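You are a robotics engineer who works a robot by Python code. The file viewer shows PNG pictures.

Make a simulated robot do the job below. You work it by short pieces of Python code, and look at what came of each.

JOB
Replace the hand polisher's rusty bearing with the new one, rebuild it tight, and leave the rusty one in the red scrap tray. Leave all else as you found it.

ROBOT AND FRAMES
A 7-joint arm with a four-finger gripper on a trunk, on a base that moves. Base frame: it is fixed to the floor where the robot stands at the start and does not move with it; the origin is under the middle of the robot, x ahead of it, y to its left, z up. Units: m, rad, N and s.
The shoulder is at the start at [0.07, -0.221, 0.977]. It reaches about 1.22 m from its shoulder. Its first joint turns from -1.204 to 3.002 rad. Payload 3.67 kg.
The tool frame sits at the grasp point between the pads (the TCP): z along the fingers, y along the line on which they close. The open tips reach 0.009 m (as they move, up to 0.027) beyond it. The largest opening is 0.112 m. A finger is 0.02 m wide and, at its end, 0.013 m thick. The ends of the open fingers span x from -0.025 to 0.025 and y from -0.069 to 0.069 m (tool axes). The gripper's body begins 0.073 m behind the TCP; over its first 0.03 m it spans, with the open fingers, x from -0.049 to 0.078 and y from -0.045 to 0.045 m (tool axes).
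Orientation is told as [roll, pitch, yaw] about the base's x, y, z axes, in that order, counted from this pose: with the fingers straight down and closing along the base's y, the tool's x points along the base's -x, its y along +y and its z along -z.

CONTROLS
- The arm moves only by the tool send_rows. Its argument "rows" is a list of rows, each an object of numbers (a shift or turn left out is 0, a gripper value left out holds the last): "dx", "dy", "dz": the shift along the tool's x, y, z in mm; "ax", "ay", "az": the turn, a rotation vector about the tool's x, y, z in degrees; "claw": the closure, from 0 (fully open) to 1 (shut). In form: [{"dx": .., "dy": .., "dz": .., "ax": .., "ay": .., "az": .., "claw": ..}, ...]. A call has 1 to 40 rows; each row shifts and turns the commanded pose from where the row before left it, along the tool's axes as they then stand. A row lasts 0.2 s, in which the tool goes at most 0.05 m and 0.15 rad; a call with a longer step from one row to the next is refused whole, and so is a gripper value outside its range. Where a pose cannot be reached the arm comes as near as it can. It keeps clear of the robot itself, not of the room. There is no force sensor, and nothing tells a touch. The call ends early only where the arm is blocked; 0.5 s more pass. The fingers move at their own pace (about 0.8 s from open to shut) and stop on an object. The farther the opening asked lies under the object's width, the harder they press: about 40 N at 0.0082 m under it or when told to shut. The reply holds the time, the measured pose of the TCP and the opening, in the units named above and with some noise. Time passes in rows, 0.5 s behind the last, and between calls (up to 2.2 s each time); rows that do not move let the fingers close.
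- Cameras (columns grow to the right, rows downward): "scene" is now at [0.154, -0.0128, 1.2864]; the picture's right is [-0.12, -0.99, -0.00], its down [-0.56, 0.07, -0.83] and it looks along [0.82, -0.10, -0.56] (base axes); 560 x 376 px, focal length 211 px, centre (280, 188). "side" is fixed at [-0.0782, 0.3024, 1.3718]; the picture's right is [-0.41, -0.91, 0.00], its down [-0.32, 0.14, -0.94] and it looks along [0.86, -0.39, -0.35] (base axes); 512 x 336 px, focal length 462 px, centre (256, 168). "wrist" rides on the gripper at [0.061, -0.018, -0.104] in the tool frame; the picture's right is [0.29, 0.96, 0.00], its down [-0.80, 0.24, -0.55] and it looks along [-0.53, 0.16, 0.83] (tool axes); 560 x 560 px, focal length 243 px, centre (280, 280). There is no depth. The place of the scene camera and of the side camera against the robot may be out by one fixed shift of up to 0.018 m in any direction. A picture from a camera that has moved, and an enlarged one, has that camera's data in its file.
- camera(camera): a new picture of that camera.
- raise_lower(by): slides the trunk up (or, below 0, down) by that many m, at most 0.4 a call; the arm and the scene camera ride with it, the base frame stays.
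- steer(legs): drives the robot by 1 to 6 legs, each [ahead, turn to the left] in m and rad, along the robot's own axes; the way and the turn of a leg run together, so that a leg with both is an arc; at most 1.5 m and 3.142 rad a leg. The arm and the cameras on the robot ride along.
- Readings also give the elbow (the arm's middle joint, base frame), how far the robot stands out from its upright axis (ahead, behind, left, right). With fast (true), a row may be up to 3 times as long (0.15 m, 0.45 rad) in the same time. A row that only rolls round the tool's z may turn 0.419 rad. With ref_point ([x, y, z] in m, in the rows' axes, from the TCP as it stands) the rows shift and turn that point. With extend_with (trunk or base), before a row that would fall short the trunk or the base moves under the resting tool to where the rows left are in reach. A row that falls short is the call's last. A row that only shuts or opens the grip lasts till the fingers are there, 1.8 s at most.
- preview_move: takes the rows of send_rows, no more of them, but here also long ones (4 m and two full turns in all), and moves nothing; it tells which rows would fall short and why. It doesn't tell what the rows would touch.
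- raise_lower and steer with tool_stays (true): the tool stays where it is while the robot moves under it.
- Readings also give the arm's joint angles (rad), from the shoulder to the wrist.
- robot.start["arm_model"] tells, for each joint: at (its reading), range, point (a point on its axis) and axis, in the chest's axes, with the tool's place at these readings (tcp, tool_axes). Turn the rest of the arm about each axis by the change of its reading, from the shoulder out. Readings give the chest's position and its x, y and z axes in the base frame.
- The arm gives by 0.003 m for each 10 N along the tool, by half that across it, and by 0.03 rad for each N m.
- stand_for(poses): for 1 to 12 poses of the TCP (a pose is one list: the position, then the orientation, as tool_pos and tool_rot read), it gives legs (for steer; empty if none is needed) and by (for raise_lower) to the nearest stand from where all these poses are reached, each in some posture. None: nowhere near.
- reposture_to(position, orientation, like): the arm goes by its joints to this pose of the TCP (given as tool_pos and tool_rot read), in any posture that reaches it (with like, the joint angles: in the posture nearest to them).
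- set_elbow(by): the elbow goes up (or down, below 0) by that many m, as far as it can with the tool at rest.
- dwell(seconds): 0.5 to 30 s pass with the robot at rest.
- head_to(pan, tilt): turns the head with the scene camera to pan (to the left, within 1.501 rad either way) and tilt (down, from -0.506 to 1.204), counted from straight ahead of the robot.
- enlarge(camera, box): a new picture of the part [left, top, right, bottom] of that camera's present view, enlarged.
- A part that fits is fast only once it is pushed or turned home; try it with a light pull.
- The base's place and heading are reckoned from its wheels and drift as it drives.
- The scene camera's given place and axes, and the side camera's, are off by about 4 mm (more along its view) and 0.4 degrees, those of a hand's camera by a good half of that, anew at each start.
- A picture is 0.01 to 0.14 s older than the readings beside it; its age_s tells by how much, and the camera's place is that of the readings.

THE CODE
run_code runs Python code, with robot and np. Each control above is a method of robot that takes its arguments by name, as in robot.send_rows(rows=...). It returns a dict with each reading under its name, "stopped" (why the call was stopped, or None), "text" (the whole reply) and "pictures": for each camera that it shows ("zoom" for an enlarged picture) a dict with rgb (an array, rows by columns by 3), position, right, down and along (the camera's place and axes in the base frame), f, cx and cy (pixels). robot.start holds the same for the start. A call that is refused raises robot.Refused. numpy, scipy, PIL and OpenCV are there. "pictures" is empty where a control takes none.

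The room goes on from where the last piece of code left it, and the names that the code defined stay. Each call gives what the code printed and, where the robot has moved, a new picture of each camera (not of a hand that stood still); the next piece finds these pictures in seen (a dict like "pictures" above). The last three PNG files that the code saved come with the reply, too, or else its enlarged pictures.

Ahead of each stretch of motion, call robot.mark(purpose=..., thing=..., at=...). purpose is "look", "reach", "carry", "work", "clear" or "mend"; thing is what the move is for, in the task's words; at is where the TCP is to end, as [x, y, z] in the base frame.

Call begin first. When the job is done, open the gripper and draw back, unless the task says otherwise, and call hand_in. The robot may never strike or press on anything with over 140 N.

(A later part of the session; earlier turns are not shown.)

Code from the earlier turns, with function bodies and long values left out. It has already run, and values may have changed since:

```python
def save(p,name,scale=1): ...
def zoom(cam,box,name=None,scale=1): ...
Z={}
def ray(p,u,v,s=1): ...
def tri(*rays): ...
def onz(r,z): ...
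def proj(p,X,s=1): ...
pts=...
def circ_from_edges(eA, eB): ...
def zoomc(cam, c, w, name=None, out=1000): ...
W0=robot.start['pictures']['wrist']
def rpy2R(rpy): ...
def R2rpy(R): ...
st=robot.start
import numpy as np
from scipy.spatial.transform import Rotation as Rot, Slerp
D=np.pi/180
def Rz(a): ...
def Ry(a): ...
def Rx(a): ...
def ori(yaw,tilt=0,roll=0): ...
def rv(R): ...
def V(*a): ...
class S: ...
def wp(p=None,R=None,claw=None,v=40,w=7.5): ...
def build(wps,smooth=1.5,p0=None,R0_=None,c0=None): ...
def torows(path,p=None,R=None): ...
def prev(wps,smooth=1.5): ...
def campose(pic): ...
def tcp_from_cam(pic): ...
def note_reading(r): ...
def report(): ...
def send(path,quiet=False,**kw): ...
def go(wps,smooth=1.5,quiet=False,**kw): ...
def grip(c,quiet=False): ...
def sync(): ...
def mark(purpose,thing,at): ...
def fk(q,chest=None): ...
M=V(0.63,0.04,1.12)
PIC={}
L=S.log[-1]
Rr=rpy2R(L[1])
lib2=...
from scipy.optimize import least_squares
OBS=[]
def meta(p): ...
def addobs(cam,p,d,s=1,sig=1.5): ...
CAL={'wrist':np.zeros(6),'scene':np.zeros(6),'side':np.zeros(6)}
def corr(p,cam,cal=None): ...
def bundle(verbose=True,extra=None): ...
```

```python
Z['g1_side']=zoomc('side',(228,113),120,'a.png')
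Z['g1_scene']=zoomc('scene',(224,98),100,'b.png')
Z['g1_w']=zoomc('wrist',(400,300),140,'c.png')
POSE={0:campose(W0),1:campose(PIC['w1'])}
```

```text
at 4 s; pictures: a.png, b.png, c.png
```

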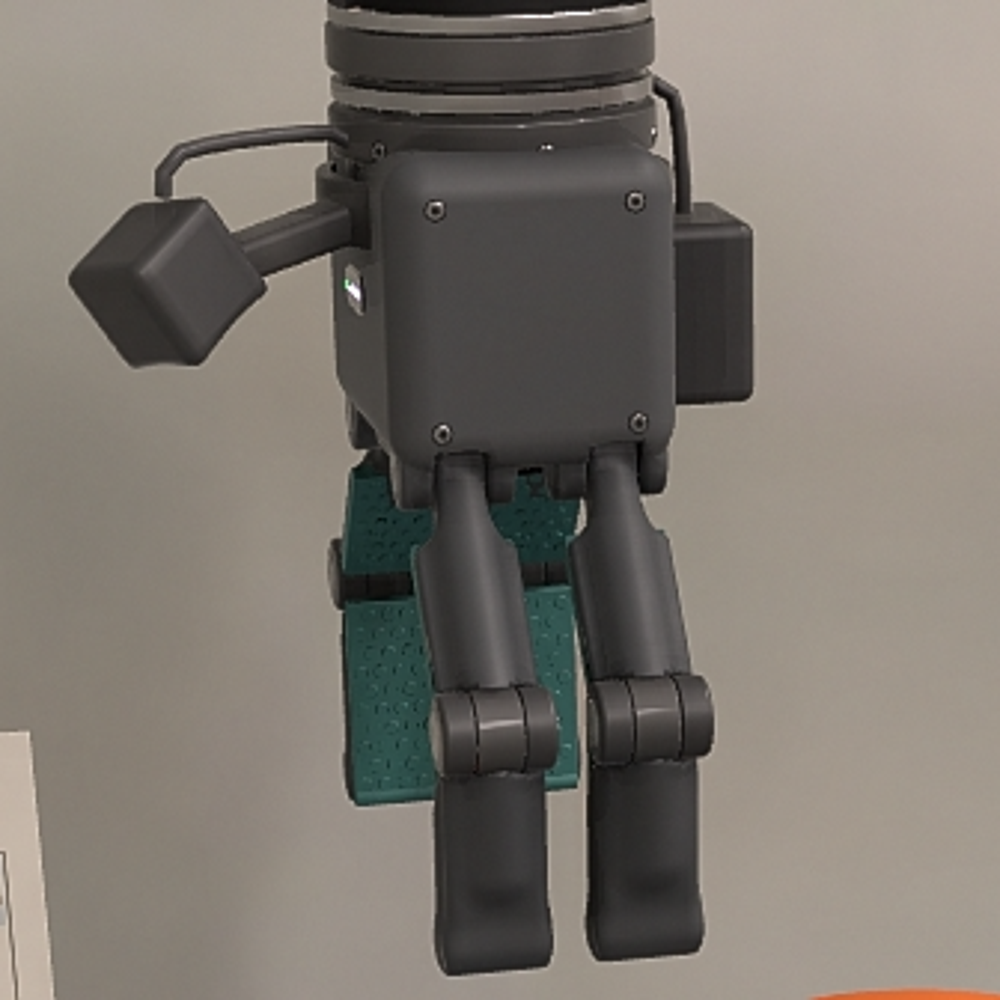

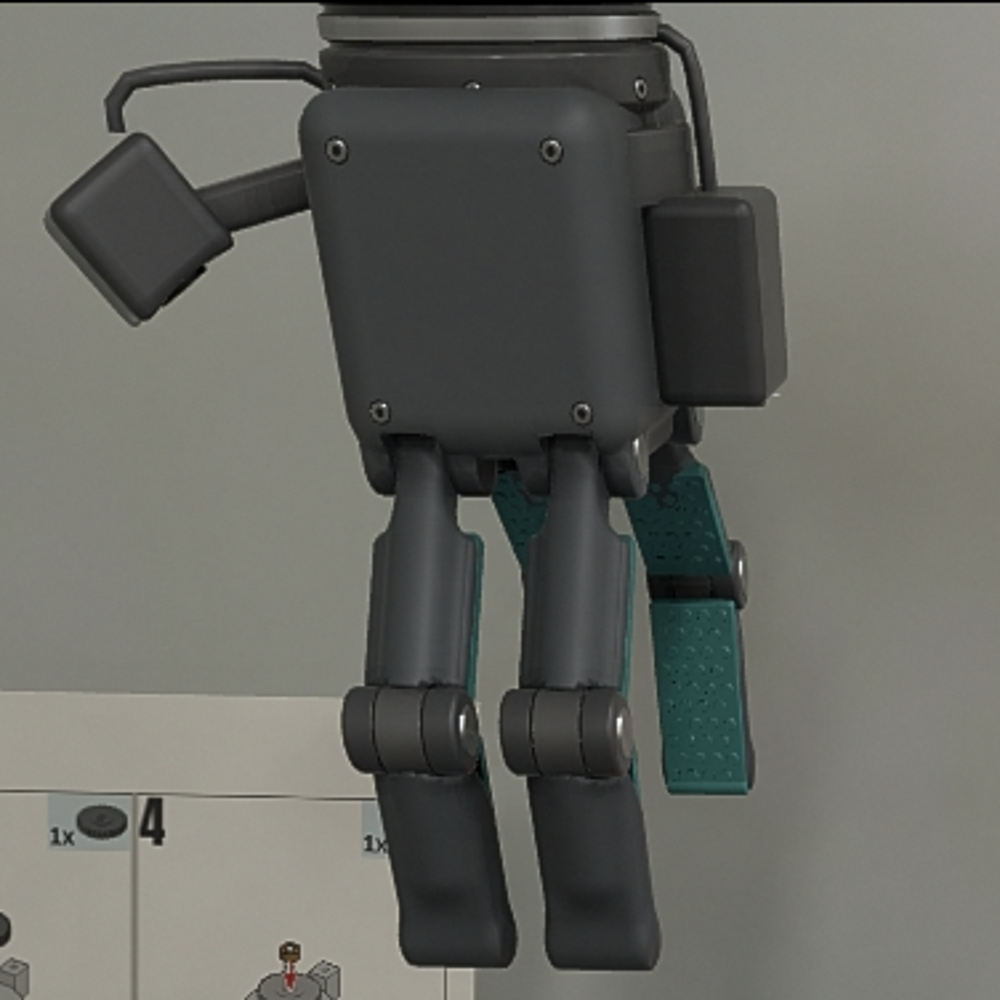

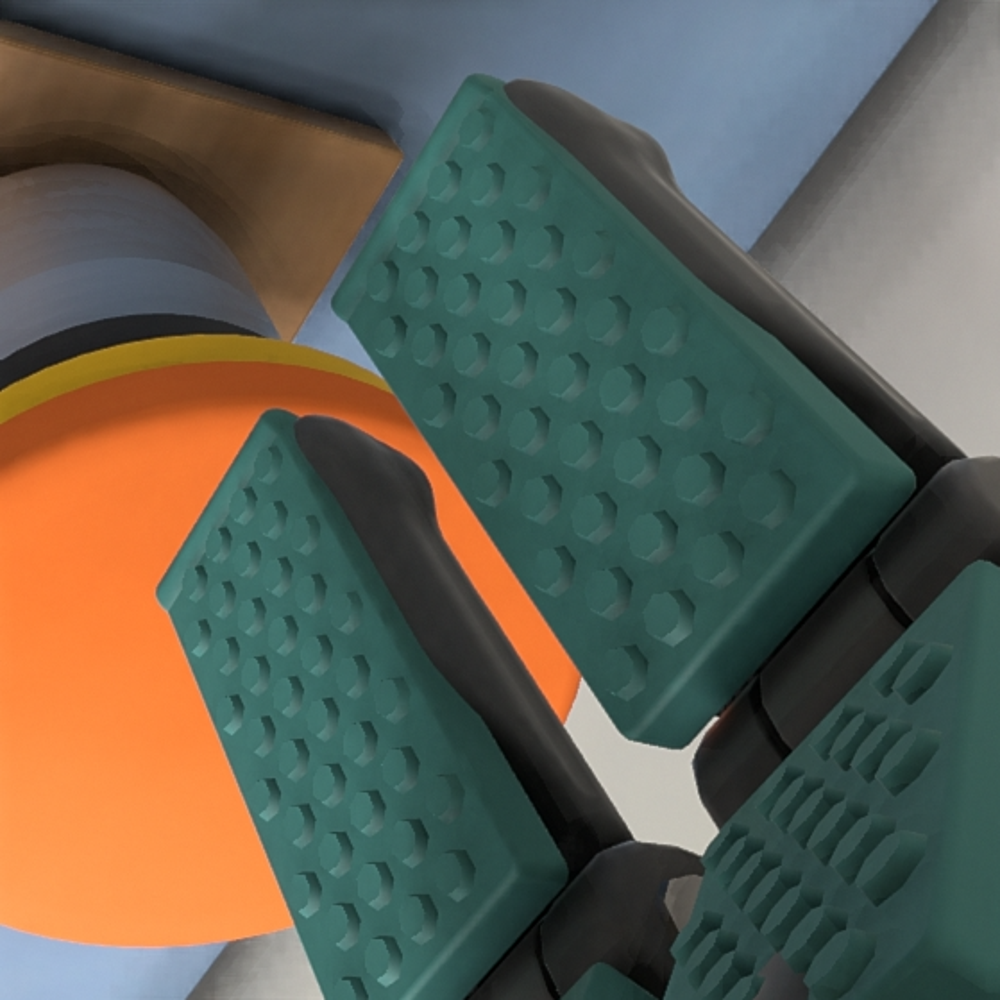

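```python
lib3=r'''
TOBS=[]  # (key, cam, meta, u,v,sig, wristcam pose)
TP=dict(sx=0.018,sy=0.04,z1=-0.13,z2=-0.085,bx=0.029,by=0.028,bz=-0.08,tx=0.025,txi=0.0035,ty=0.056,tz=0.009)
def toolpt(k,T):
    t,a,b=k
    if t=='s1': return V(a*T['sx'],b*T['sy'],T['z1'])
    if t=='s2': return V(a*T['sx'],b*T['sy'],T['z2'])
    if t=='b': return V(a*T['bx'],b*T['by'],T['bz'])
    if t=='t': return V(a*T['tx'],b*T['ty'],T['tz'])
    if t=='ti': return V(a*T['txi'],b*T['ty'],T['tz'])
def addtool(cam,p,pose,d,s=1,sig=1.5):
    m=meta(p)
    for k,(u,v) in d.items(): TOBS.append((k,cam,m,u/s,v/s,sig/s,pose))
def calib_tool():
    cs=[];rs=[]
    for L in S.log:
        Rr=rpy2R(L[1]); cs.append(Rr.T@(L[2][0]-L[0])); rs.append(Rr.T@L[2][1])
    cs=np.array(cs); S.cp=cs.mean(0); S.cR=Rot.from_matrix(np.array(rs)).mean().as_matrix()
    print('n',len(cs),'cp',S.cp,'sd',cs.std(0))
def bundle(verbose=True,extra=None,show=None):
    names=sorted({o[0] for o in OBS if sum(1 for x in OBS if x[0]==o[0])>1})
    obs=[o for o in OBS if o[0] in names]
    X0=[tri(*[ray(corr(o[2],o[1]),o[3],o[4]) for o in obs if o[0]==n])[0] for n in names]
    cams=['wrist','scene','side']; tk=list(TP); n0=18+len(tk)
    x0=np.concatenate([CAL[c] for c in cams]+[[TP[k] for k in tk]]+X0)
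    keys={};tkeys={}
    for o in obs: keys.setdefault((id(o[2]),o[1]),[]).append(o)
    for o in TOBS: tkeys.setdefault((id(o[2]),o[1]),[]).append(o)
    lab=[(o[0],o[1]) for os in keys.values() for o in os]+[(o[0],o[1]) for os in tkeys.values() for o in os]
    def f(x):
        cal={c:x[6*i:6*i+6] for i,c in enumerate(cams)}
        T={k:x[18+i] for i,k in enumerate(tk)}
        X={n:x[n0+3*i:n0+3+3*i] for i,n in enumerate(names)}
        res=[]
        for (k,c),os in keys.items():
            q=corr(os[0][2],c,cal)
            for o in os:
                d=np.linalg.norm(X[o[0]]-q['position'])
                sg=np.hypot(o[5],(0.0003 if c=='wrist' else 0.0001)*q['f']/d)
                res+=list((proj(q,X[o[0]])-[o[3],o[4]])/sg)
        for (k,c),os in tkeys.items():
            q=corr(os[0][2],c,cal); cp,cR=os[0][6]; R=cR@S.cR.T; p=cp-R@S.cp
            for o in os:
                Y=p+R@toolpt(o[0],T); d=np.linalg.norm(Y-q['position'])
                sg=np.hypot(o[5],(0.0001 if c=='wrist' else 0.0004)*q['f']/d)
                res+=list((proj(q,Y)-[o[3],o[4]])/sg)
        res+=list(cal['wrist'][:3]/0.002)+list(cal['wrist'][3:]/0.004)
        res+=list((cal['scene'][:3]-cal['side'][:3])/0.006)+list((cal['scene'][:3]+cal['side'][:3])/2/0.010)+list(cal['scene'][3:]/0.006)+list(cal['side'][3:]/0.006)
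        res+=[(T['tx']-0.0245)/0.0007,(T['ty']-0.056)/0.0007,(T['tz']-0.009)/0.0007]
        if extra: res+=list(extra(X,cal))
        return np.array(res)
    s=least_squares(f,x0,x_scale=0.001,loss='soft_l1',f_scale=2)
    cov=np.linalg.pinv(s.jac.T@s.jac); sd=np.sqrt(np.diag(cov))
    for i,c in enumerate(cams):
        CAL[c]=s.x[6*i:6*i+6]
        if verbose: print(c,np.round(CAL[c][:3]*1000,1),np.round(CAL[c][3:]/D,2),'+-',np.round(sd[6*i:6*i+3]*1000,1))
    for i,k in enumerate(tk): TP[k]=s.x[18+i]
    X={n:s.x[n0+3*i:n0+3+3*i] for i,n in enumerate(names)}
    if verbose:
        print({k:round(float(v)*1000,1) for k,v in TP.items()})
        for i,n in enumerate(names):
            if show is None or any(t in n for t in show): print('%-12s'%n,X[n],np.round(sd[n0+3*i:n0+3+3*i]*1000,1))
        r=f(s.x)
        for k,l in enumerate(lab):
            if np.abs(r[2*k:2*k+2]).max()>2.5: print('outlier',l,np.round(r[2*k:2*k+2],1))
        print('rms',np.sqrt(np.mean(r**2)))
    return X
'''
open('lib3.py','w').write(lib3); exec(lib3)
S.log.insert(0,(np.array(st['tool_pos']),np.array(st['tool_rot']),campose(W0),np.array(st['joint angles']),np.array(st['chest position']),None,None))
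calib_tool(); S.cp=(S.cp*2+V(0.061,-0.018,-0.104)*2)/4
addtool('side',Z['g_side'],POSE[0],{('b',1,1):(338,396),('b',1,-1):(657,358),('t',1,1):(236,858)},1,2)
addtool('scene',Z['g_scene'],POSE[0],{('b',1,1):(42,420),('b',1,-1):(415,410),('t',1,1):(206,879),('ti',1,1):(289,828),('ti',-1,1):(327,807),('t',-1,1):(397,766),('s1',1,-1):(345,50),('s1',-1,-1):(513,40),('s2',1,-1):(497,340),('s2',-1,-1):(634,298)},1,2)
addtool('wrist',W0,POSE[0],{('b',1,1):(996,850),('b',1,-1):(287,733),('t',1,1):(820,497),('ti',1,1):(777,555),('ti',-1,1):(757,592),('t',-1,1):(724,638),('t',1,-1):(340,354),('ti',1,-1):(338,442),('ti',-1,-1):(334,482),('t',-1,-1):(332,548)},2,3)
addtool('side',Z['g1_side'],POSE[1],{('s1',1,-1):(435,210),('s1',-1,-1):(635,201),('s2',1,-1):(443,434),('s2',-1,-1):(639,422)},1,1.5)
addtool('scene',Z['g1_scene'],POSE[1],{('s1',1,-1):(337,150),('s1',-1,-1):(551,151),('s2',1,-1):(379,412),('s2',-1,-1):(582,413)},1,1.5)
addobs('wrist',Z['g1_w'],{'board bl':(400,156)},1,3)
X=bundle()
```

```text
n 2 cp [ 0.0605 -0.0181 -0.1056] sd [0.0005 0.0006 0.0005]
wrist [-1.9 -0.5  7.1] [ 0.03 -0.03  0.22] +- [0.3 0.5 0.9]
scene [-3.8  5.9 -9.3] [-0.44  0.29 -0.02] +- [0.6 0.8 1.5]
side [-5.6  9.4 -7.5] [0.02 0.15 0.16] +- [1.7 1.1 1.8]
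{'sx': 19.0, 'sy': 41.1, 'z1': -129.8, 'z2': -87.8, 'bx': 26.2, 'by': 28.2, 'bz': -78.3, 'tx': 24.9, 'txi': 5.2, 'ty': 56.5, 'tz': 8.5}
bearing top  [ 0.5516 -0.4859  0.8325] [3.7 4.7 3.8]
blkL bl      [ 0.6046 -0.2961  0.8253] [1.3 1.5 1.6]
blkL br      [ 0.5995 -0.3254  0.8253] [1.3 1.6 1.7]
blkL fl      [ 0.546  -0.2853  0.8254] [1.2 1.4 1.6]
blkL fr      [ 0.5406 -0.3144  0.8255] [1.2 1.5 1.6]
blkR bl      [ 0.5906 -0.3758  0.825 ] [1.4 1.8 1.8]
blkR br      [ 0.5853 -0.4045  0.8254] [1.5 1.9 1.8]
blkR fl      [ 0.5316 -0.3639  0.8254] [1.3 1.7 1.7]
blkR fr      [ 0.5264 -0.3935  0.8255] [1.4 1.8 1.8]
board bl     [ 0.8263 -0.076   0.8311] [1.9 1.2 2.1]
board fl     [ 0.6906 -0.0519  0.831 ] [1.  0.9 1.5]
board fr bot [ 0.6192 -0.4516  0.8186] [4.  4.3 3.8]
board fr top [ 0.622  -0.4534  0.8291] [4.2 4.4 3.8]
card bl      [ 0.5873 -0.4577  0.8198] [3.8 4.3 3.7]
card br      [ 0.5776 -0.5297  0.8181] [4.3 5.6 4.3]
card fl      [ 0.5174 -0.4439  0.8206] [3.  3.8 3.4]
earF fl      [ 0.6839 -0.1008  0.9136] [0.9 0.9 1.3]
earF fr      [ 0.6807 -0.12    0.9134] [0.9 0.9 1.3]
key long tip [ 0.559  -0.2951  0.8288] [1.2 1.5 1.6]
key short tip [ 0.5753 -0.3917  0.8286] [1.4 1.8 1.8]
lugF bl      [ 0.6843 -0.101   0.8785] [1.  0.9 1.4]
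lugF br      [ 0.6807 -0.1203  0.8786] [1.  1.  1.4]
screwF       [ 0.6919 -0.1118  0.9194] [1.  0.9 1.3]
rms 0.4489371866984911
at 4 s; pictures: none, as the robot has not moved
```

```python
lib4=r'''
from PIL import Image, ImageDraw
def fitcirc(obs,x0,fix=None):
    "obs: list of (corrected pic, [(u,v)..], scale); horizontal circle (cx,cy,z,r)"
    fix=fix or {}
    free=[i for i in range(4) if i not in fix]
    def full(y):
        x=np.array(x0,float); x[free]=y
        for i,v in fix.items(): x[i]=v
        return x
    th=np.linspace(0,2*np.pi,1441)
    def f(y):
        x=full(y);res=[]
        C=np.stack([x[0]+x[3]*np.cos(th),x[1]+x[3]*np.sin(th),x[2]+0*th],1)
        for p,uv,s in obs:
            d=C-p['position'];z=d@p['along']
            U=np.stack([p['cx']+p['f']*(d@p['right'])/z,p['cy']+p['f']*(d@p['down'])/z],1)*s
            cen=U.mean(0)
            for w in uv:
                i=np.argmin(((U-w)**2).sum(1)); t=U[(i+1)%1440]-U[i-1 if i>0 else 1439]; n=np.array([t[1],-t[0]]); n/=np.linalg.norm(n)
                if n@(U[i]-cen)<0:n=-n
                res.append((np.array(w)-U[i])@n*z[i]/p['f']/s*1000)
        return np.array(res)
    s=least_squares(f,np.array(x0,float)[free],x_scale=0.001,diff_step=1e-5)
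    return full(s.x),float(np.sqrt(np.mean(s.fun**2)))
def overlay(p,name,circles=(),points=(),lines=(),s=1):
    im=Image.fromarray(np.asarray(p['rgb']).astype(np.uint8))
    if s!=1: im=im.resize((int(im.width*s),int(im.height*s)),Image.BICUBIC)
    d=ImageDraw.Draw(im)
    for c in circles:
        for t in np.linspace(0,2*np.pi,73)[:-1]:
            u=proj(p,V(c[0]+c[3]*np.cos(t),c[1]+c[3]*np.sin(t),c[2]),s); d.ellipse([u[0]-1,u[1]-1,u[0]+1,u[1]+1],fill=(0,255,0))
    for X in points:
        u=proj(p,X,s); d.line([u[0]-7,u[1],u[0]+7,u[1]],fill=(255,0,255)); d.line([u[0],u[1]-7,u[0],u[1]+7],fill=(255,0,255))
    for A,B in lines:
        d.line(list(proj(p,A,s))+list(proj(p,B,s)),fill=(0,255,255))
    im.save(name)
F0={'scene':211.3,'side':461.6,'wrist':242.8}; C0={'scene':(280,188),'side':(256,168),'wrist':(280,280)}
def look(cam,X,size,name=None,out=800):
    "enlarged, corrected view of a region `size` m wide round the point X"
    base=robot.camera(camera=cam)['pictures'][cam]; q=corr(base,cam); c=proj(q,X); z=(np.array(X)-q['position'])@q['along']
    raw=zoomc(cam,c,size*q['f']/z,name,out); p=corr(raw,cam); p['raw']=meta(raw); return p
'''
open('lib4.py','w').write(lib4); exec(lib4)
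def zoomc(cam,c,w,name=None,out=1000):
    H,W={'scene':(376,560),'side':(336,512),'wrist':(560,560)}[cam]
    hh=min(max(w+2,H/6+0.5),H); ww=min(hh*W/H,W)
    l=min(max(c[0]-ww/2,0),W-ww); t=min(max(c[1]-hh/2,0),H-hh)
    r=robot.enlarge(camera=cam,box=[int(l),int(t),min(int(np.ceil(l+ww)),W),min(int(np.ceil(t+hh)),H)]); p=dict(r['pictures']['zoom'])
    k=p['f']/F0[cam]; c0=C0[cam]
    u=p['cx']+(c[0]-c0[0])*k; v=p['cy']+(c[1]-c0[1])*k
    h=w*k/2
    x0=int(round(u-h));y0=int(round(v-h));n=int(round(2*h))
    im=Image.fromarray(np.asarray(p['rgb']).astype(np.uint8)).crop((x0,y0,x0+n,y0+n)).resize((out,out),Image.BICUBIC)
    s=out/n
    q=dict(p); q['rgb']=np.array(im); q['f']=p['f']*s; q['cx']=(p['cx']-x0)*s; q['cy']=(p['cy']-y0)*s
    if name: im.save(name)
    return q
a=corr(Z['side_head'],'side');b=corr(Z['scene_head'],'scene');w=corr(PIC['w1a'],'wrist');w2=corr(PIC['w1'],'wrist')
pad=fitcirc([(a,[(244,130),(670,133),(457,46),(330,66),(585,66)],2),(b,[(242,176),(715,184),(478,70),(330,95),(630,104)],2),(w2,[(611,655),(693,724),(632,702)],2)],[0.745,-0.12,0.985,0.067]);print('pad',pad)
c=pad[0]
pl=fitcirc([(a,[(460,293),(330,268),(590,268)],2),(b,[(478,371),(330,333),(620,340)],2),(w,[(760,658),(560,690),(360,804),(260,935),(960,700)],1)],[0.745,-0.12,0.955,0.06]);print('plate bottom',pl)
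pl2=fitcirc([(a,[(460,260),(330,240),(590,242)],2),(b,[(478,335),(330,305),(620,312)],2),(w,[(800,698),(560,741),(360,855),(270,968),(960,722)],1)],[0.745,-0.12,0.965,0.06]);print('plate top',pl2)
rg=fitcirc([(a,[(460,359),(350,341),(560,341),(312,305)],2),(b,[(478,432),(360,412),(590,413)],2),(w,[(680,627),(520,659),(400,735),(800,642)],1)],[0.745,-0.12,0.935,0.046]);print('ring bottom',rg)
overlay(a,'a.png',[pad[0],pl[0],pl2[0],rg[0]],s=2)
```

```text
pad (array([ 0.7477, -0.1221,  0.9829,  0.0692]), 0.6153232924632696)
plate bottom (array([ 0.747 , -0.121 ,  0.9517,  0.0604]), 0.49547020630835553)
plate top (array([ 0.7483, -0.1219,  0.963 ,  0.0634]), 0.1798759879142451)
ring bottom (array([ 0.7491, -0.1231,  0.9203,  0.048 ]), 0.5841931848188923)
at 4 s; pictures: a.png
```

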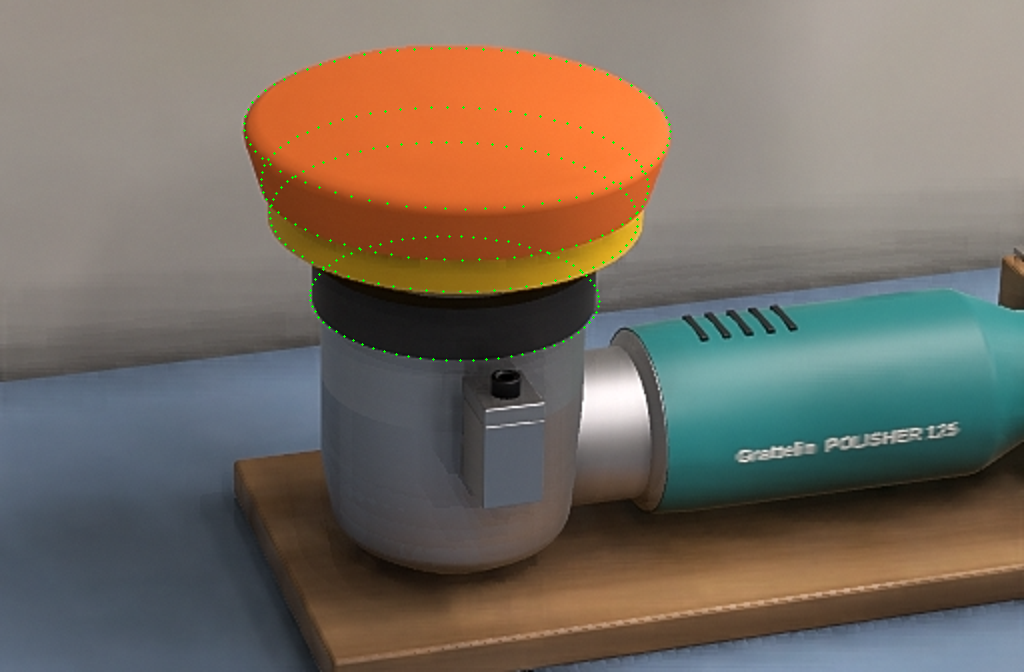

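```python
def tipz(op): return (-78.3+np.sqrt(54.2**2-(op*1000/2+12-28.2)**2)+50.6)/1000
AX=V(0.748,-0.122)
S.mp,S.mR=tcp_from_cam(PIC['w1']); S.p=S.p+V(0,0,0)
Hh=V(AX[0],AX[1],1.022)
w=[wp(V(0.71,-0.07,1.075),ori(-200),0.15),wp(Hh,ori(-280),0.2)]
print(prev(w))
```

```text
(26, 'every row is in reach')
at 4 s; pictures: scene, wrist, side
```

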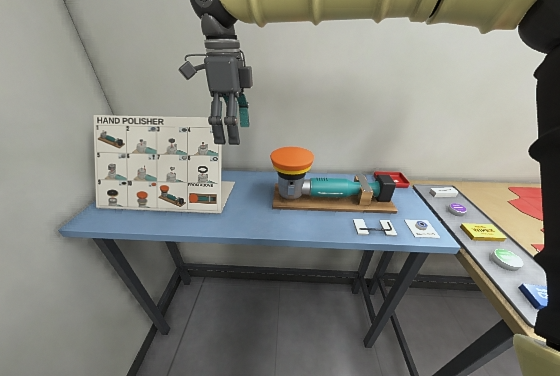

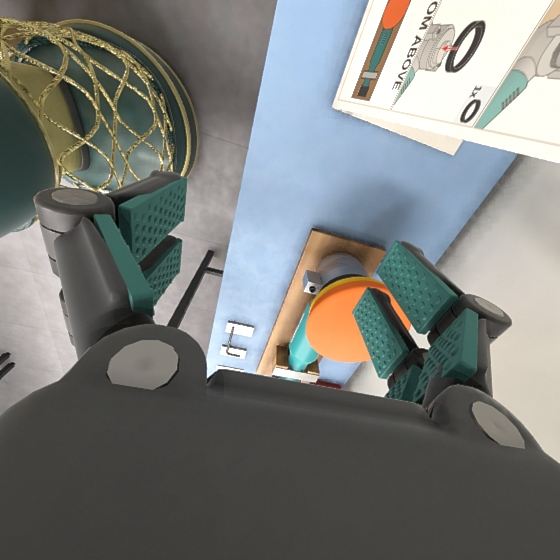

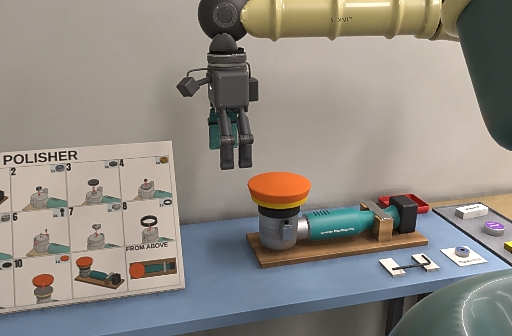

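```python
go(w)
PIC['w2']=robot.camera(camera='wrist')['pictures']['wrist']; POSE[2]=campose(PIC['w2'])
calib_tool()
Z['g2_side']=look('side',V(*AX,1.06),0.26,'a.png',1000)
Z['g2_scene']=look('scene',V(*AX,1.06),0.26,'b.png',1000)
save(PIC['w2'],'c.png',2)
```

```text
t 9.5 stopped None | meas [ 0.7503 -0.121   1.0197] rpy [ 0.03 -0.06 80.02] | meas-cmd mm [ 2.31  0.98 -2.31] deg [0.06 0.02 0.02] | open 0.0895 
   q [2.55  0.367 0.637 1.641 2.492 1.239 2.405] elbow [0.3733, -0.3893, 1.3698] chest z 0.9784 base [-0.0014, -0.0006, -0.003]
n 3 cp [ 0.0603 -0.0183 -0.1051] sd [0.0005 0.0005 0.0008]
at 9 s; pictures: scene, wrist, side, a.png, b.png, c.png
```

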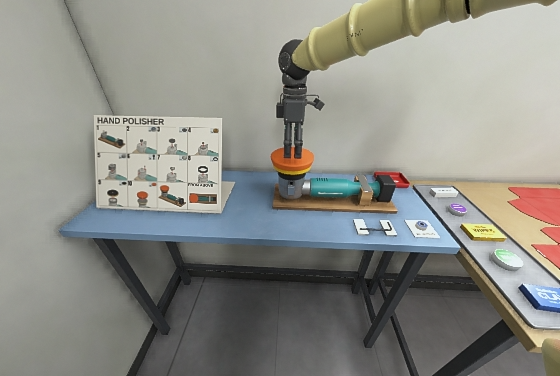

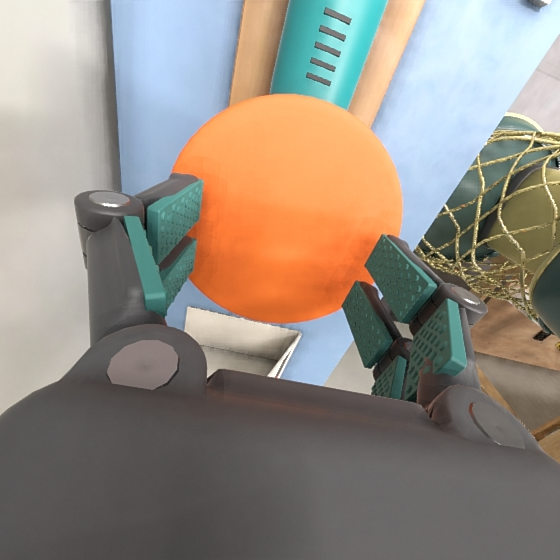

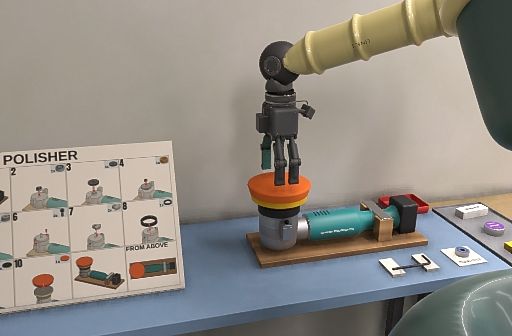

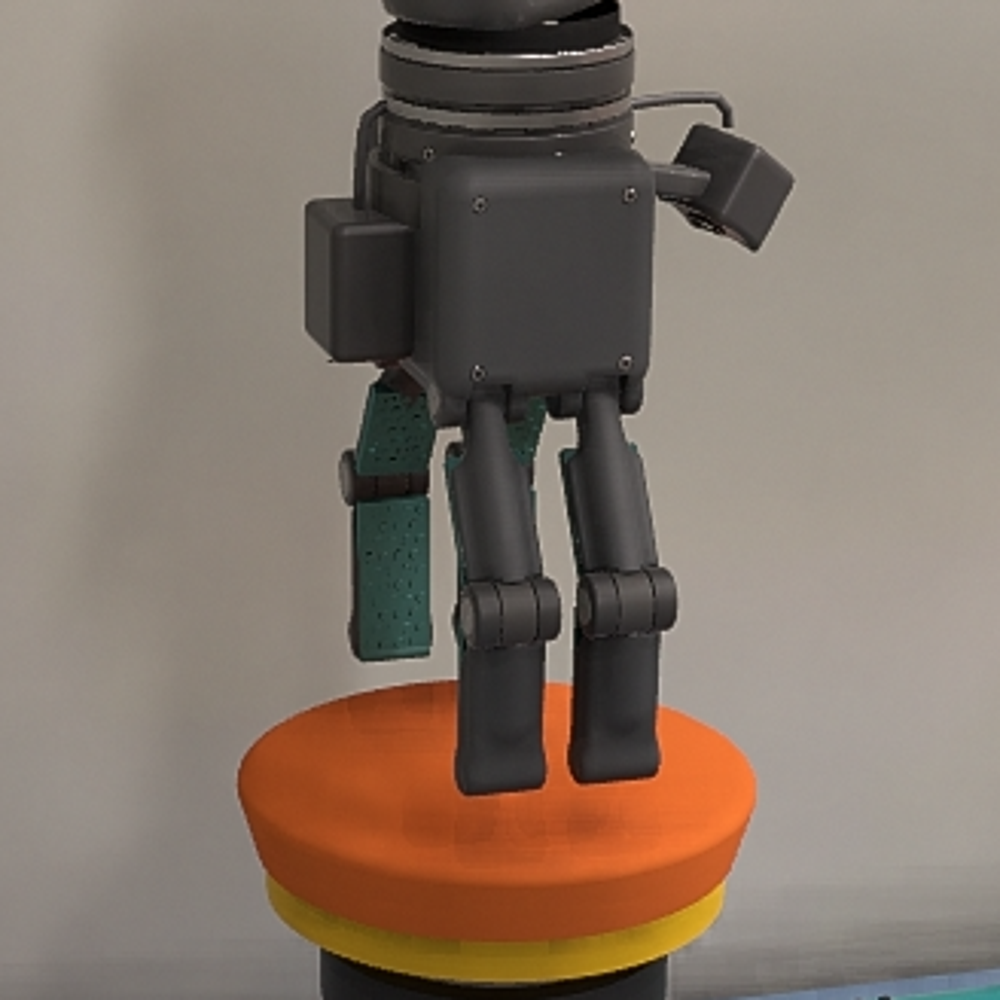

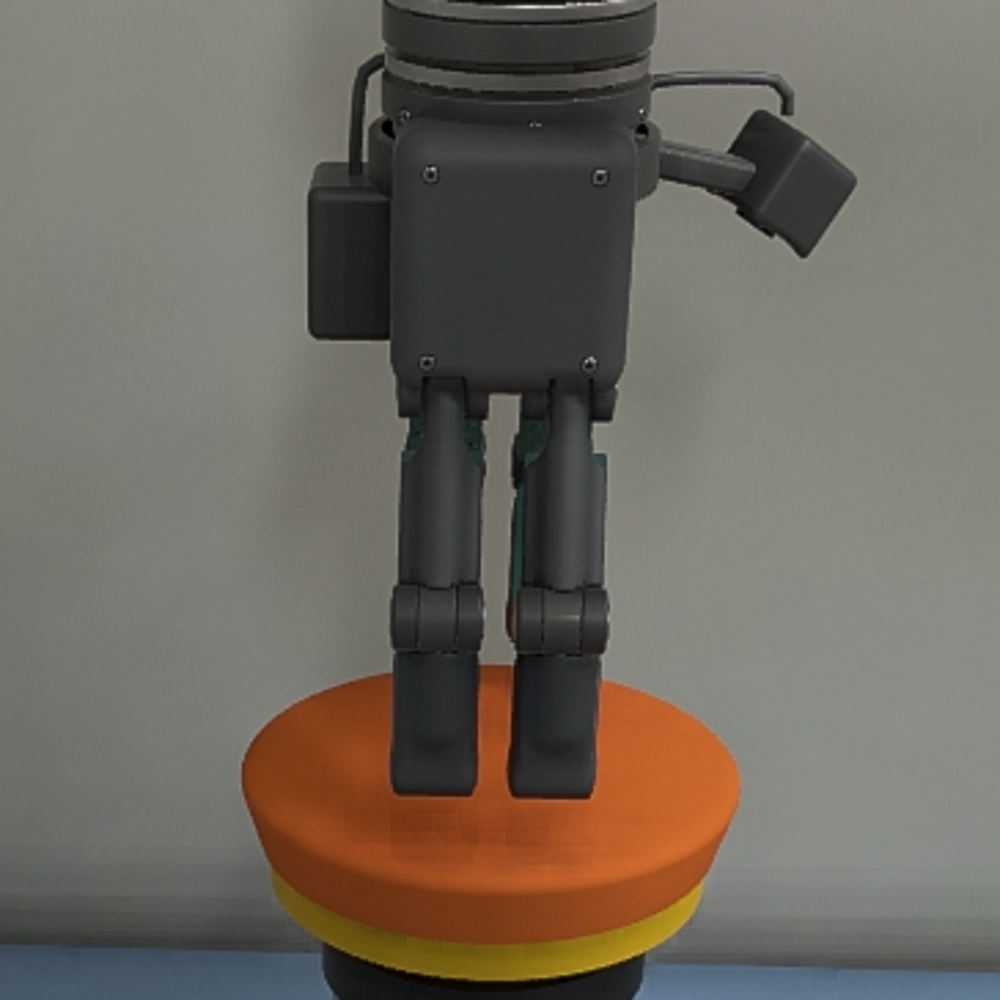

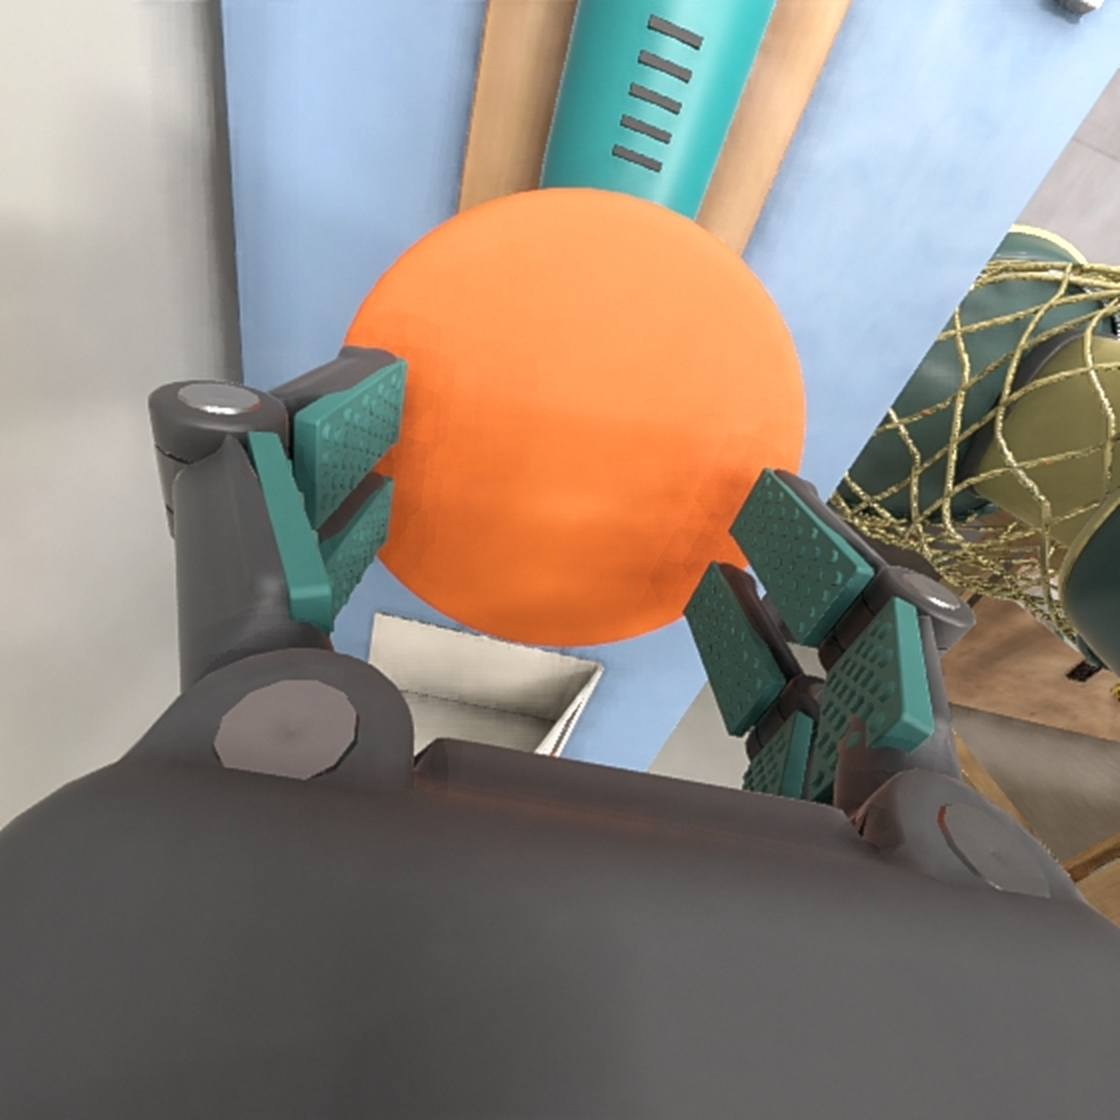

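```python
addtool('side',Z['g2_side']['raw'],POSE[2],{('s1',-1,1):(479,204),('s1',1,1):(630,194),('s2',-1,1):(478,373),('s2',1,1):(626,362)},1,1.5)
addtool('scene',Z['g2_scene']['raw'],POSE[2],{('s1',-1,1):(431,175),('s1',1,1):(600,177),('s2',-1,1):(427,362),('s2',1,1):(589,365)},1,1.5)
X=bundle(show=['screw','blkL fl','board fl'])
a=corr(Z['side_head'],'side');b=corr(Z['scene_head'],'scene');w2=corr(PIC['w1'],'wrist');w3=corr(PIC['w2'],'wrist')
e3=[(574,187),(460,213),(380,288),(700,224),(775,305),(806,410),(450,612),(575,646),(660,631),(385,551)]
pad=fitcirc([(a,[(244,130),(670,133),(457,46)],2),(b,[(242,176),(715,184),(478,70)],2),(w2,[(611,655),(693,724),(632,702)],2),(w3,e3,2)],[0.745,-0.12,0.985,0.067]);print('pad',pad)
print(fitcirc([(w3,e3,2)],pad[0],{2:pad[0][2]}))
for L in S.log:
    cp,cR=L[2];R=cR@S.cR.T;print('reading',L[0],'cam',cp-R@S.cp,'fk',fk(L[3],L[4])[0],'cmd',L[5])
print('table back edge',onz(ray(w3,225,0,2),0.8175),onz(ray(w3,243,370,2),0.8175),'front',onz(ray(w3,1119,65,2),0.8175),onz(ray(w3,835,500,2),0.8175))
```

```text
wrist [-1.7 -1.1  7.4] [-0.01 -0.    0.19] +- [0.3 0.5 0.8]
scene [ -3.8   5.5 -10.6] [-0.3   0.19 -0.06] +- [0.5 0.7 1.4]
side [-5.3  9.  -9.4] [0.13 0.08 0.15] +- [1.6 0.9 1.5]
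{'sx': 19.0, 'sy': 41.2, 'z1': -129.7, 'z2': -87.7, 'bx': 26.1, 'by': 28.2, 'bz': -78.1, 'tx': 24.8, 'txi': 5.2, 'ty': 56.4, 'tz': 8.5}
blkL fl      [ 0.5466 -0.2842  0.8262] [1.  1.2 1.4]
board fl     [ 0.6907 -0.0512  0.832 ] [1.  0.7 1.3]
screwF       [ 0.692  -0.1109  0.9201] [0.9 0.7 1.2]
rms 0.44543915226775005
pad (array([ 0.7483, -0.1216,  0.9833,  0.0687]), 0.9538242287107742)
(array([ 0.7484, -0.122 ,  0.9833,  0.0681]), 0.9019640250086796)
reading [0.474  0.2539 1.1323] cam [0.4732 0.2544 1.1332] fk [0.4748 0.2531 1.1343] cmd None
reading [0.6284 0.0395 1.1175] cam [0.6279 0.0392 1.1176] fk [0.6294 0.039  1.1195] cmd [0.63 0.04 1.12]
reading [ 0.7499 -0.1219  1.0203] cam [ 0.7501 -0.1215  1.0194] fk [ 0.7494 -0.1217  1.0217] cmd [ 0.748 -0.122  1.022]
table back edge [ 0.9073 -0.2467  0.8175] [ 0.936  -0.0944  0.8175] front [ 0.5194 -0.2718  0.8175] [ 0.5532 -0.0526  0.8175]
at 9 s; pictures: none, as the robot has not moved
```

```python
AX=V(0.7483,-0.1217)
ref_side=look('side',V(*AX,0.955),0.15,'a.png',900)
S.mp,S.mR=tcp_from_cam(PIC['w2']); S.p=S.mp.copy()
mark('work','unscrew the backing plate',V(*AX,0.996))
go([wp(V(*AX,1.006),v=12),wp(V(*AX,0.996),v=4)],smooth=1)
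def spin(y0,y1,z0=None,z1=None,w=20,c=None,step=20,v=40):
    n=int(np.ceil(abs(y1-y0)/step)); c=AX if c is None else c
    z0=S.p[2] if z0 is None else z0; z1=z0 if z1 is None else z1
    return [wp(V(c[0],c[1],z0+(z1-z0)*i/n),ori(y0+(y1-y0)*i/n),w=w,v=v) for i in range(1,n+1)]
go(spin(-280,-255,w=5))
p1=look('side',V(*AX,0.955),0.15,'b.png',900)
```

```text
t 10.7 stopped None | meas [ 0.7457 -0.1224  1.0036] rpy [-0.5  -0.05 80.08] | meas-cmd mm [-2.58 -0.74  7.61] deg [-0.03 -0.5   0.08] | open 0.0919 
   q [2.543 0.37  0.63  1.667 2.478 1.208 2.414] elbow [0.3756, -0.3923, 1.3687] chest z 0.9778 base [-0.0014, -0.0006, -0.003]
t 12.4 stopped None | meas [ 0.7459 -0.1222  1.0049] rpy [ -0.49  -0.16 103.63] | meas-cmd mm [-2.45 -0.52  8.93] deg [ 0.28 -0.43 -1.37] | open 0.0916 
   q [2.498 0.424 0.714 1.667 2.4   1.255 2.061] elbow [0.3843, -0.4143, 1.3477] chest z 0.9776 base [-0.0014, -0.0006, -0.003]
at 12 s; pictures: scene, wrist, side, a.png, b.png
```

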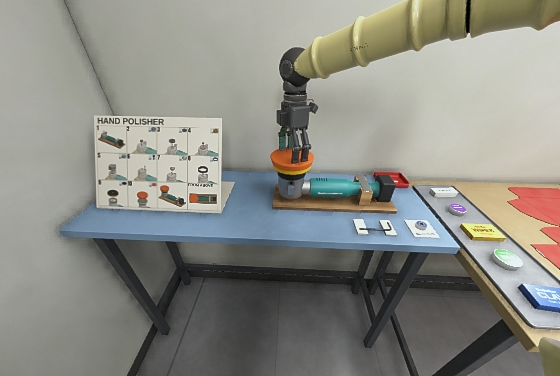

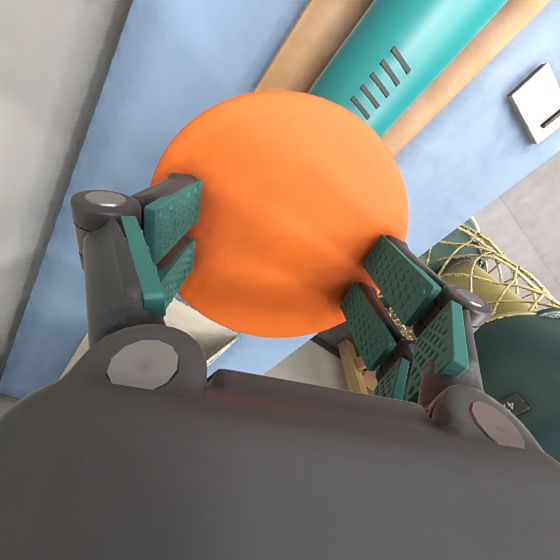

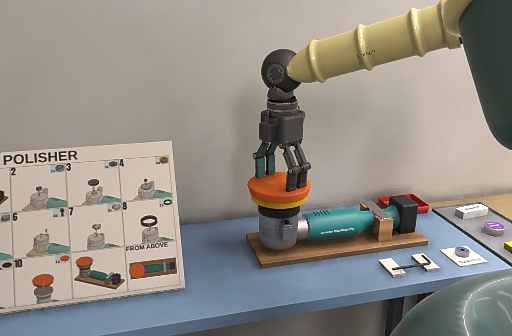

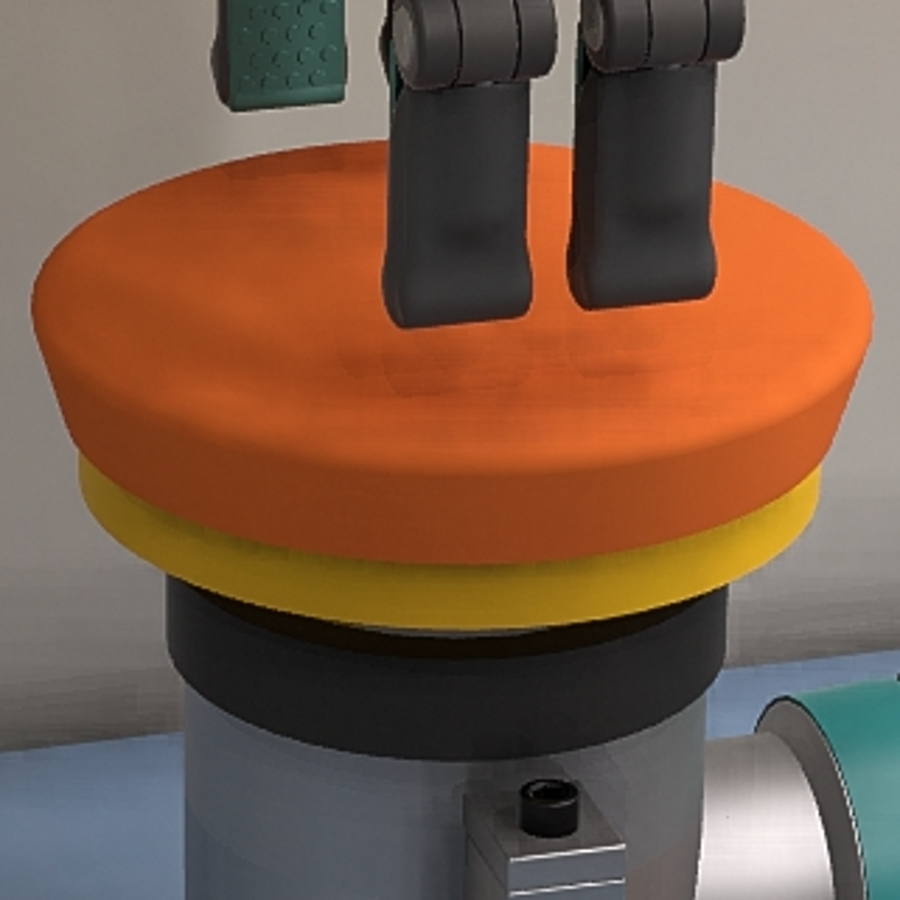

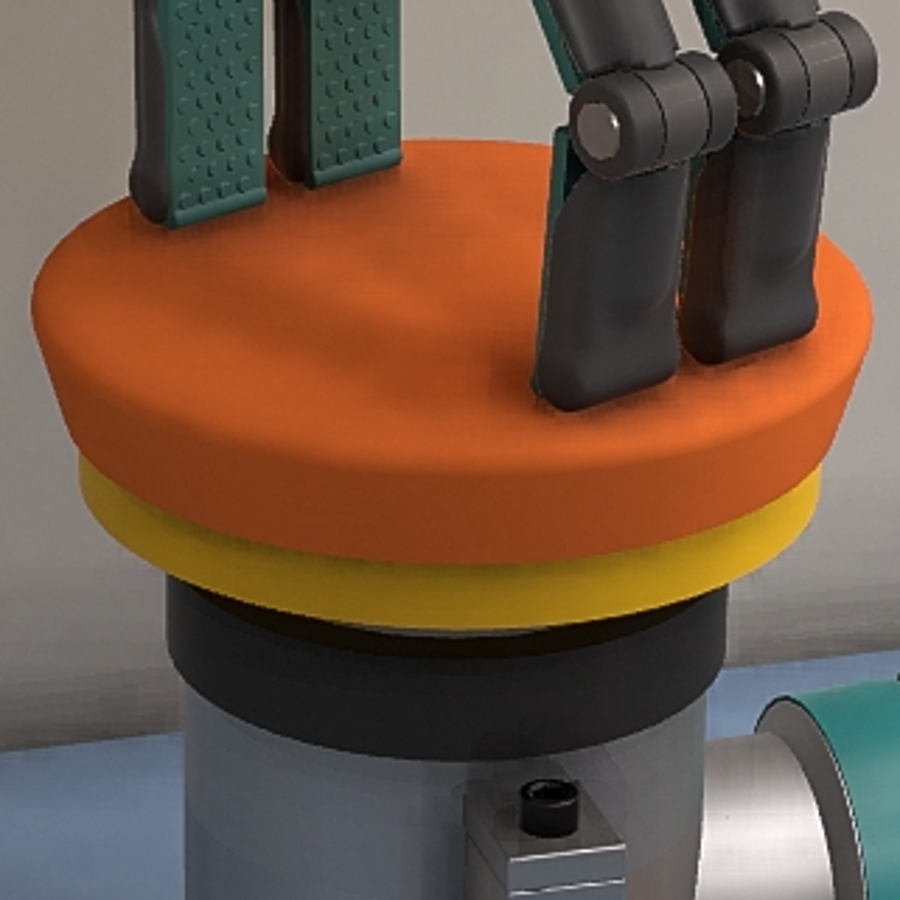

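```python
import cv2
def edge_v(p,u0,u1,v0,v1,ch):
    im=np.asarray(p['rgb']).astype(float)[v0:v1,u0:u1]
    g=(im@np.array(ch)).mean(1); d=np.abs(np.diff(g)); i=np.argmax(d); lo=max(i-6,0); w=d[lo:i+7]
    return v0+lo+0.5+(w*np.arange(len(w))).sum()/w.sum()
for p in (ref_side,p1):
    print(edge_v(p,440,520,605,650,[1,1,-1]),edge_v(p,440,520,545,590,[0,1,0]),edge_v(p,440,500,740,785,[1,1,1]), edge_v(p,440,520,120,160,[1,0,-1]))
A=np.asarray(ref_side['rgb']).astype(float);B=np.asarray(p1['rgb']).astype(float)
Image.fromarray(np.clip(128+4*(B-A),0,255).astype(np.uint8)).save('a.png')
```

```text
628.6055642225689 568.2429483767962 761.4202424242425 137.36666666666667
628.5301753329821 576.7939814814815 761.4081748331024 139.83577377139196
at 12 s; pictures: a.png
```

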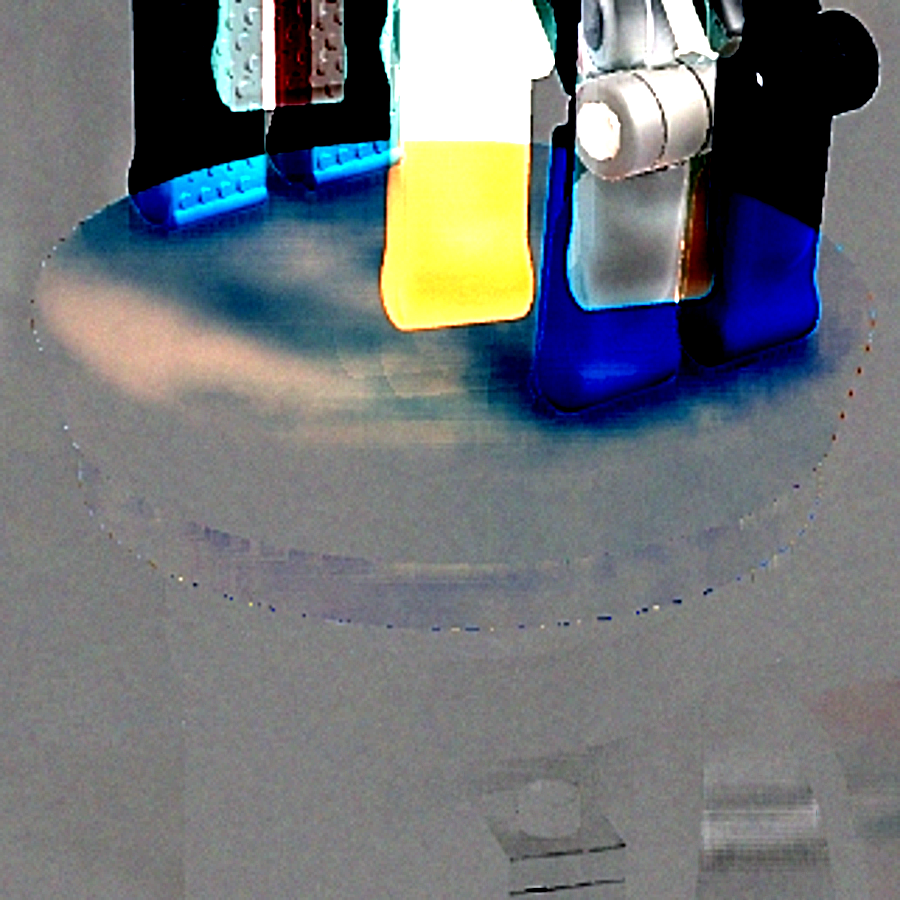

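```python
mark('work','unscrew the backing plate',V(*AX,1.003))
go([wp(V(AX[0]+0.002,AX[1],0.986),claw=0.24,v=4)]+spin(-255,-225,0.986,w=5,c=AX+[0.002,0]),smooth=1)
p2=look('side',V(*AX,0.955),0.15,'b.png',900)
for p in (ref_side,p1,p2):
    print(edge_v(p,440,520,605,650,[1,1,-1]),edge_v(p,440,500,740,785,[1,1,1]))
```

```text
t 14.6 stopped None | meas [ 0.747  -0.1225  1.0061] rpy [ -0.08   0.13 134.61] | meas-cmd mm [-3.27 -0.78 20.05] deg [-0.03 -0.14 -0.39] | open 0.0891 
   q [2.433 0.476 0.819 1.658 2.313 1.321 1.581] elbow [0.3974, -0.4364, 1.3201] chest z 0.9769 base [-0.0014, -0.0006, -0.003]
628.6055642225689 761.4202424242425
628.5301753329821 761.4081748331024
628.2100162174685 761.4125900173826
at 15 s; pictures: scene, wrist, side, b.png
```

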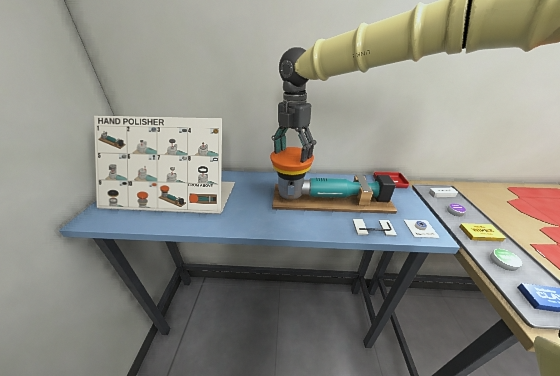

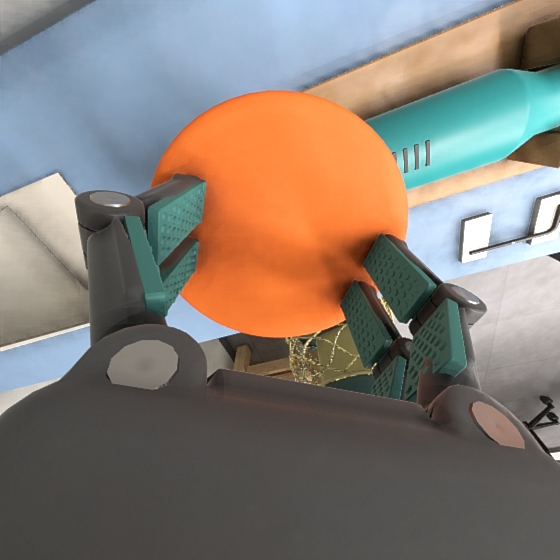

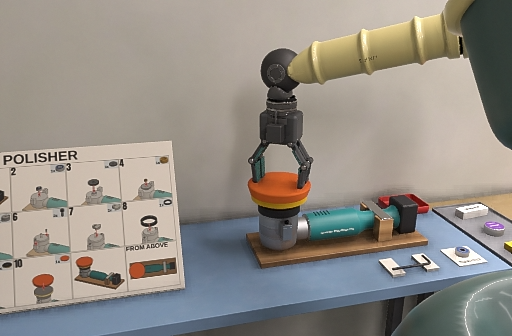

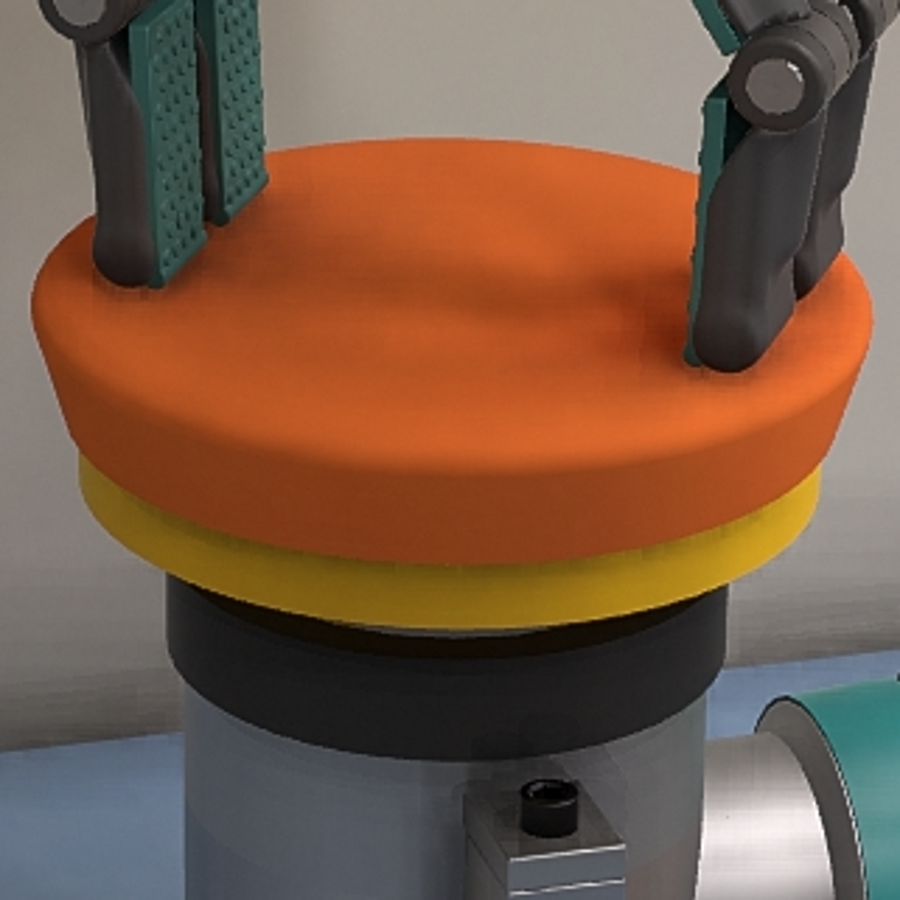

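```python
c=AX+[0.0015,0]
go(spin(-225,-205,0.986,0.999,w=10,c=c)+spin(-205,45,0.999,1.000,w=20,c=c))
p3=look('side',V(*AX,0.955),0.15,'b.png',900)
print(edge_v(p3,440,520,590,632,[1,1,-1]),edge_v(p3,440,520,110,160,[1,0,-1]),edge_v(p2,440,520,110,160,[1,0,-1]))
```

```text
Traceback (most recent call last):
  File "code25", line 3, in <module>
    go(spin(-225,-205,0.986,0.999,w=10,c=c)+spin(-205,45,0.999,1.000,w=20,c=c))
    ~~^^^^^^^^^^^^^^^^^^^^^^^^^^^^^^^^^^^^^^^^^^^^^^^^^^^^^^^^^^^^^^^^^^^^^^^^^
Refused: row 3 steps farther than a row can; nothing moved
at 15 s; pictures: scene, wrist, side
```

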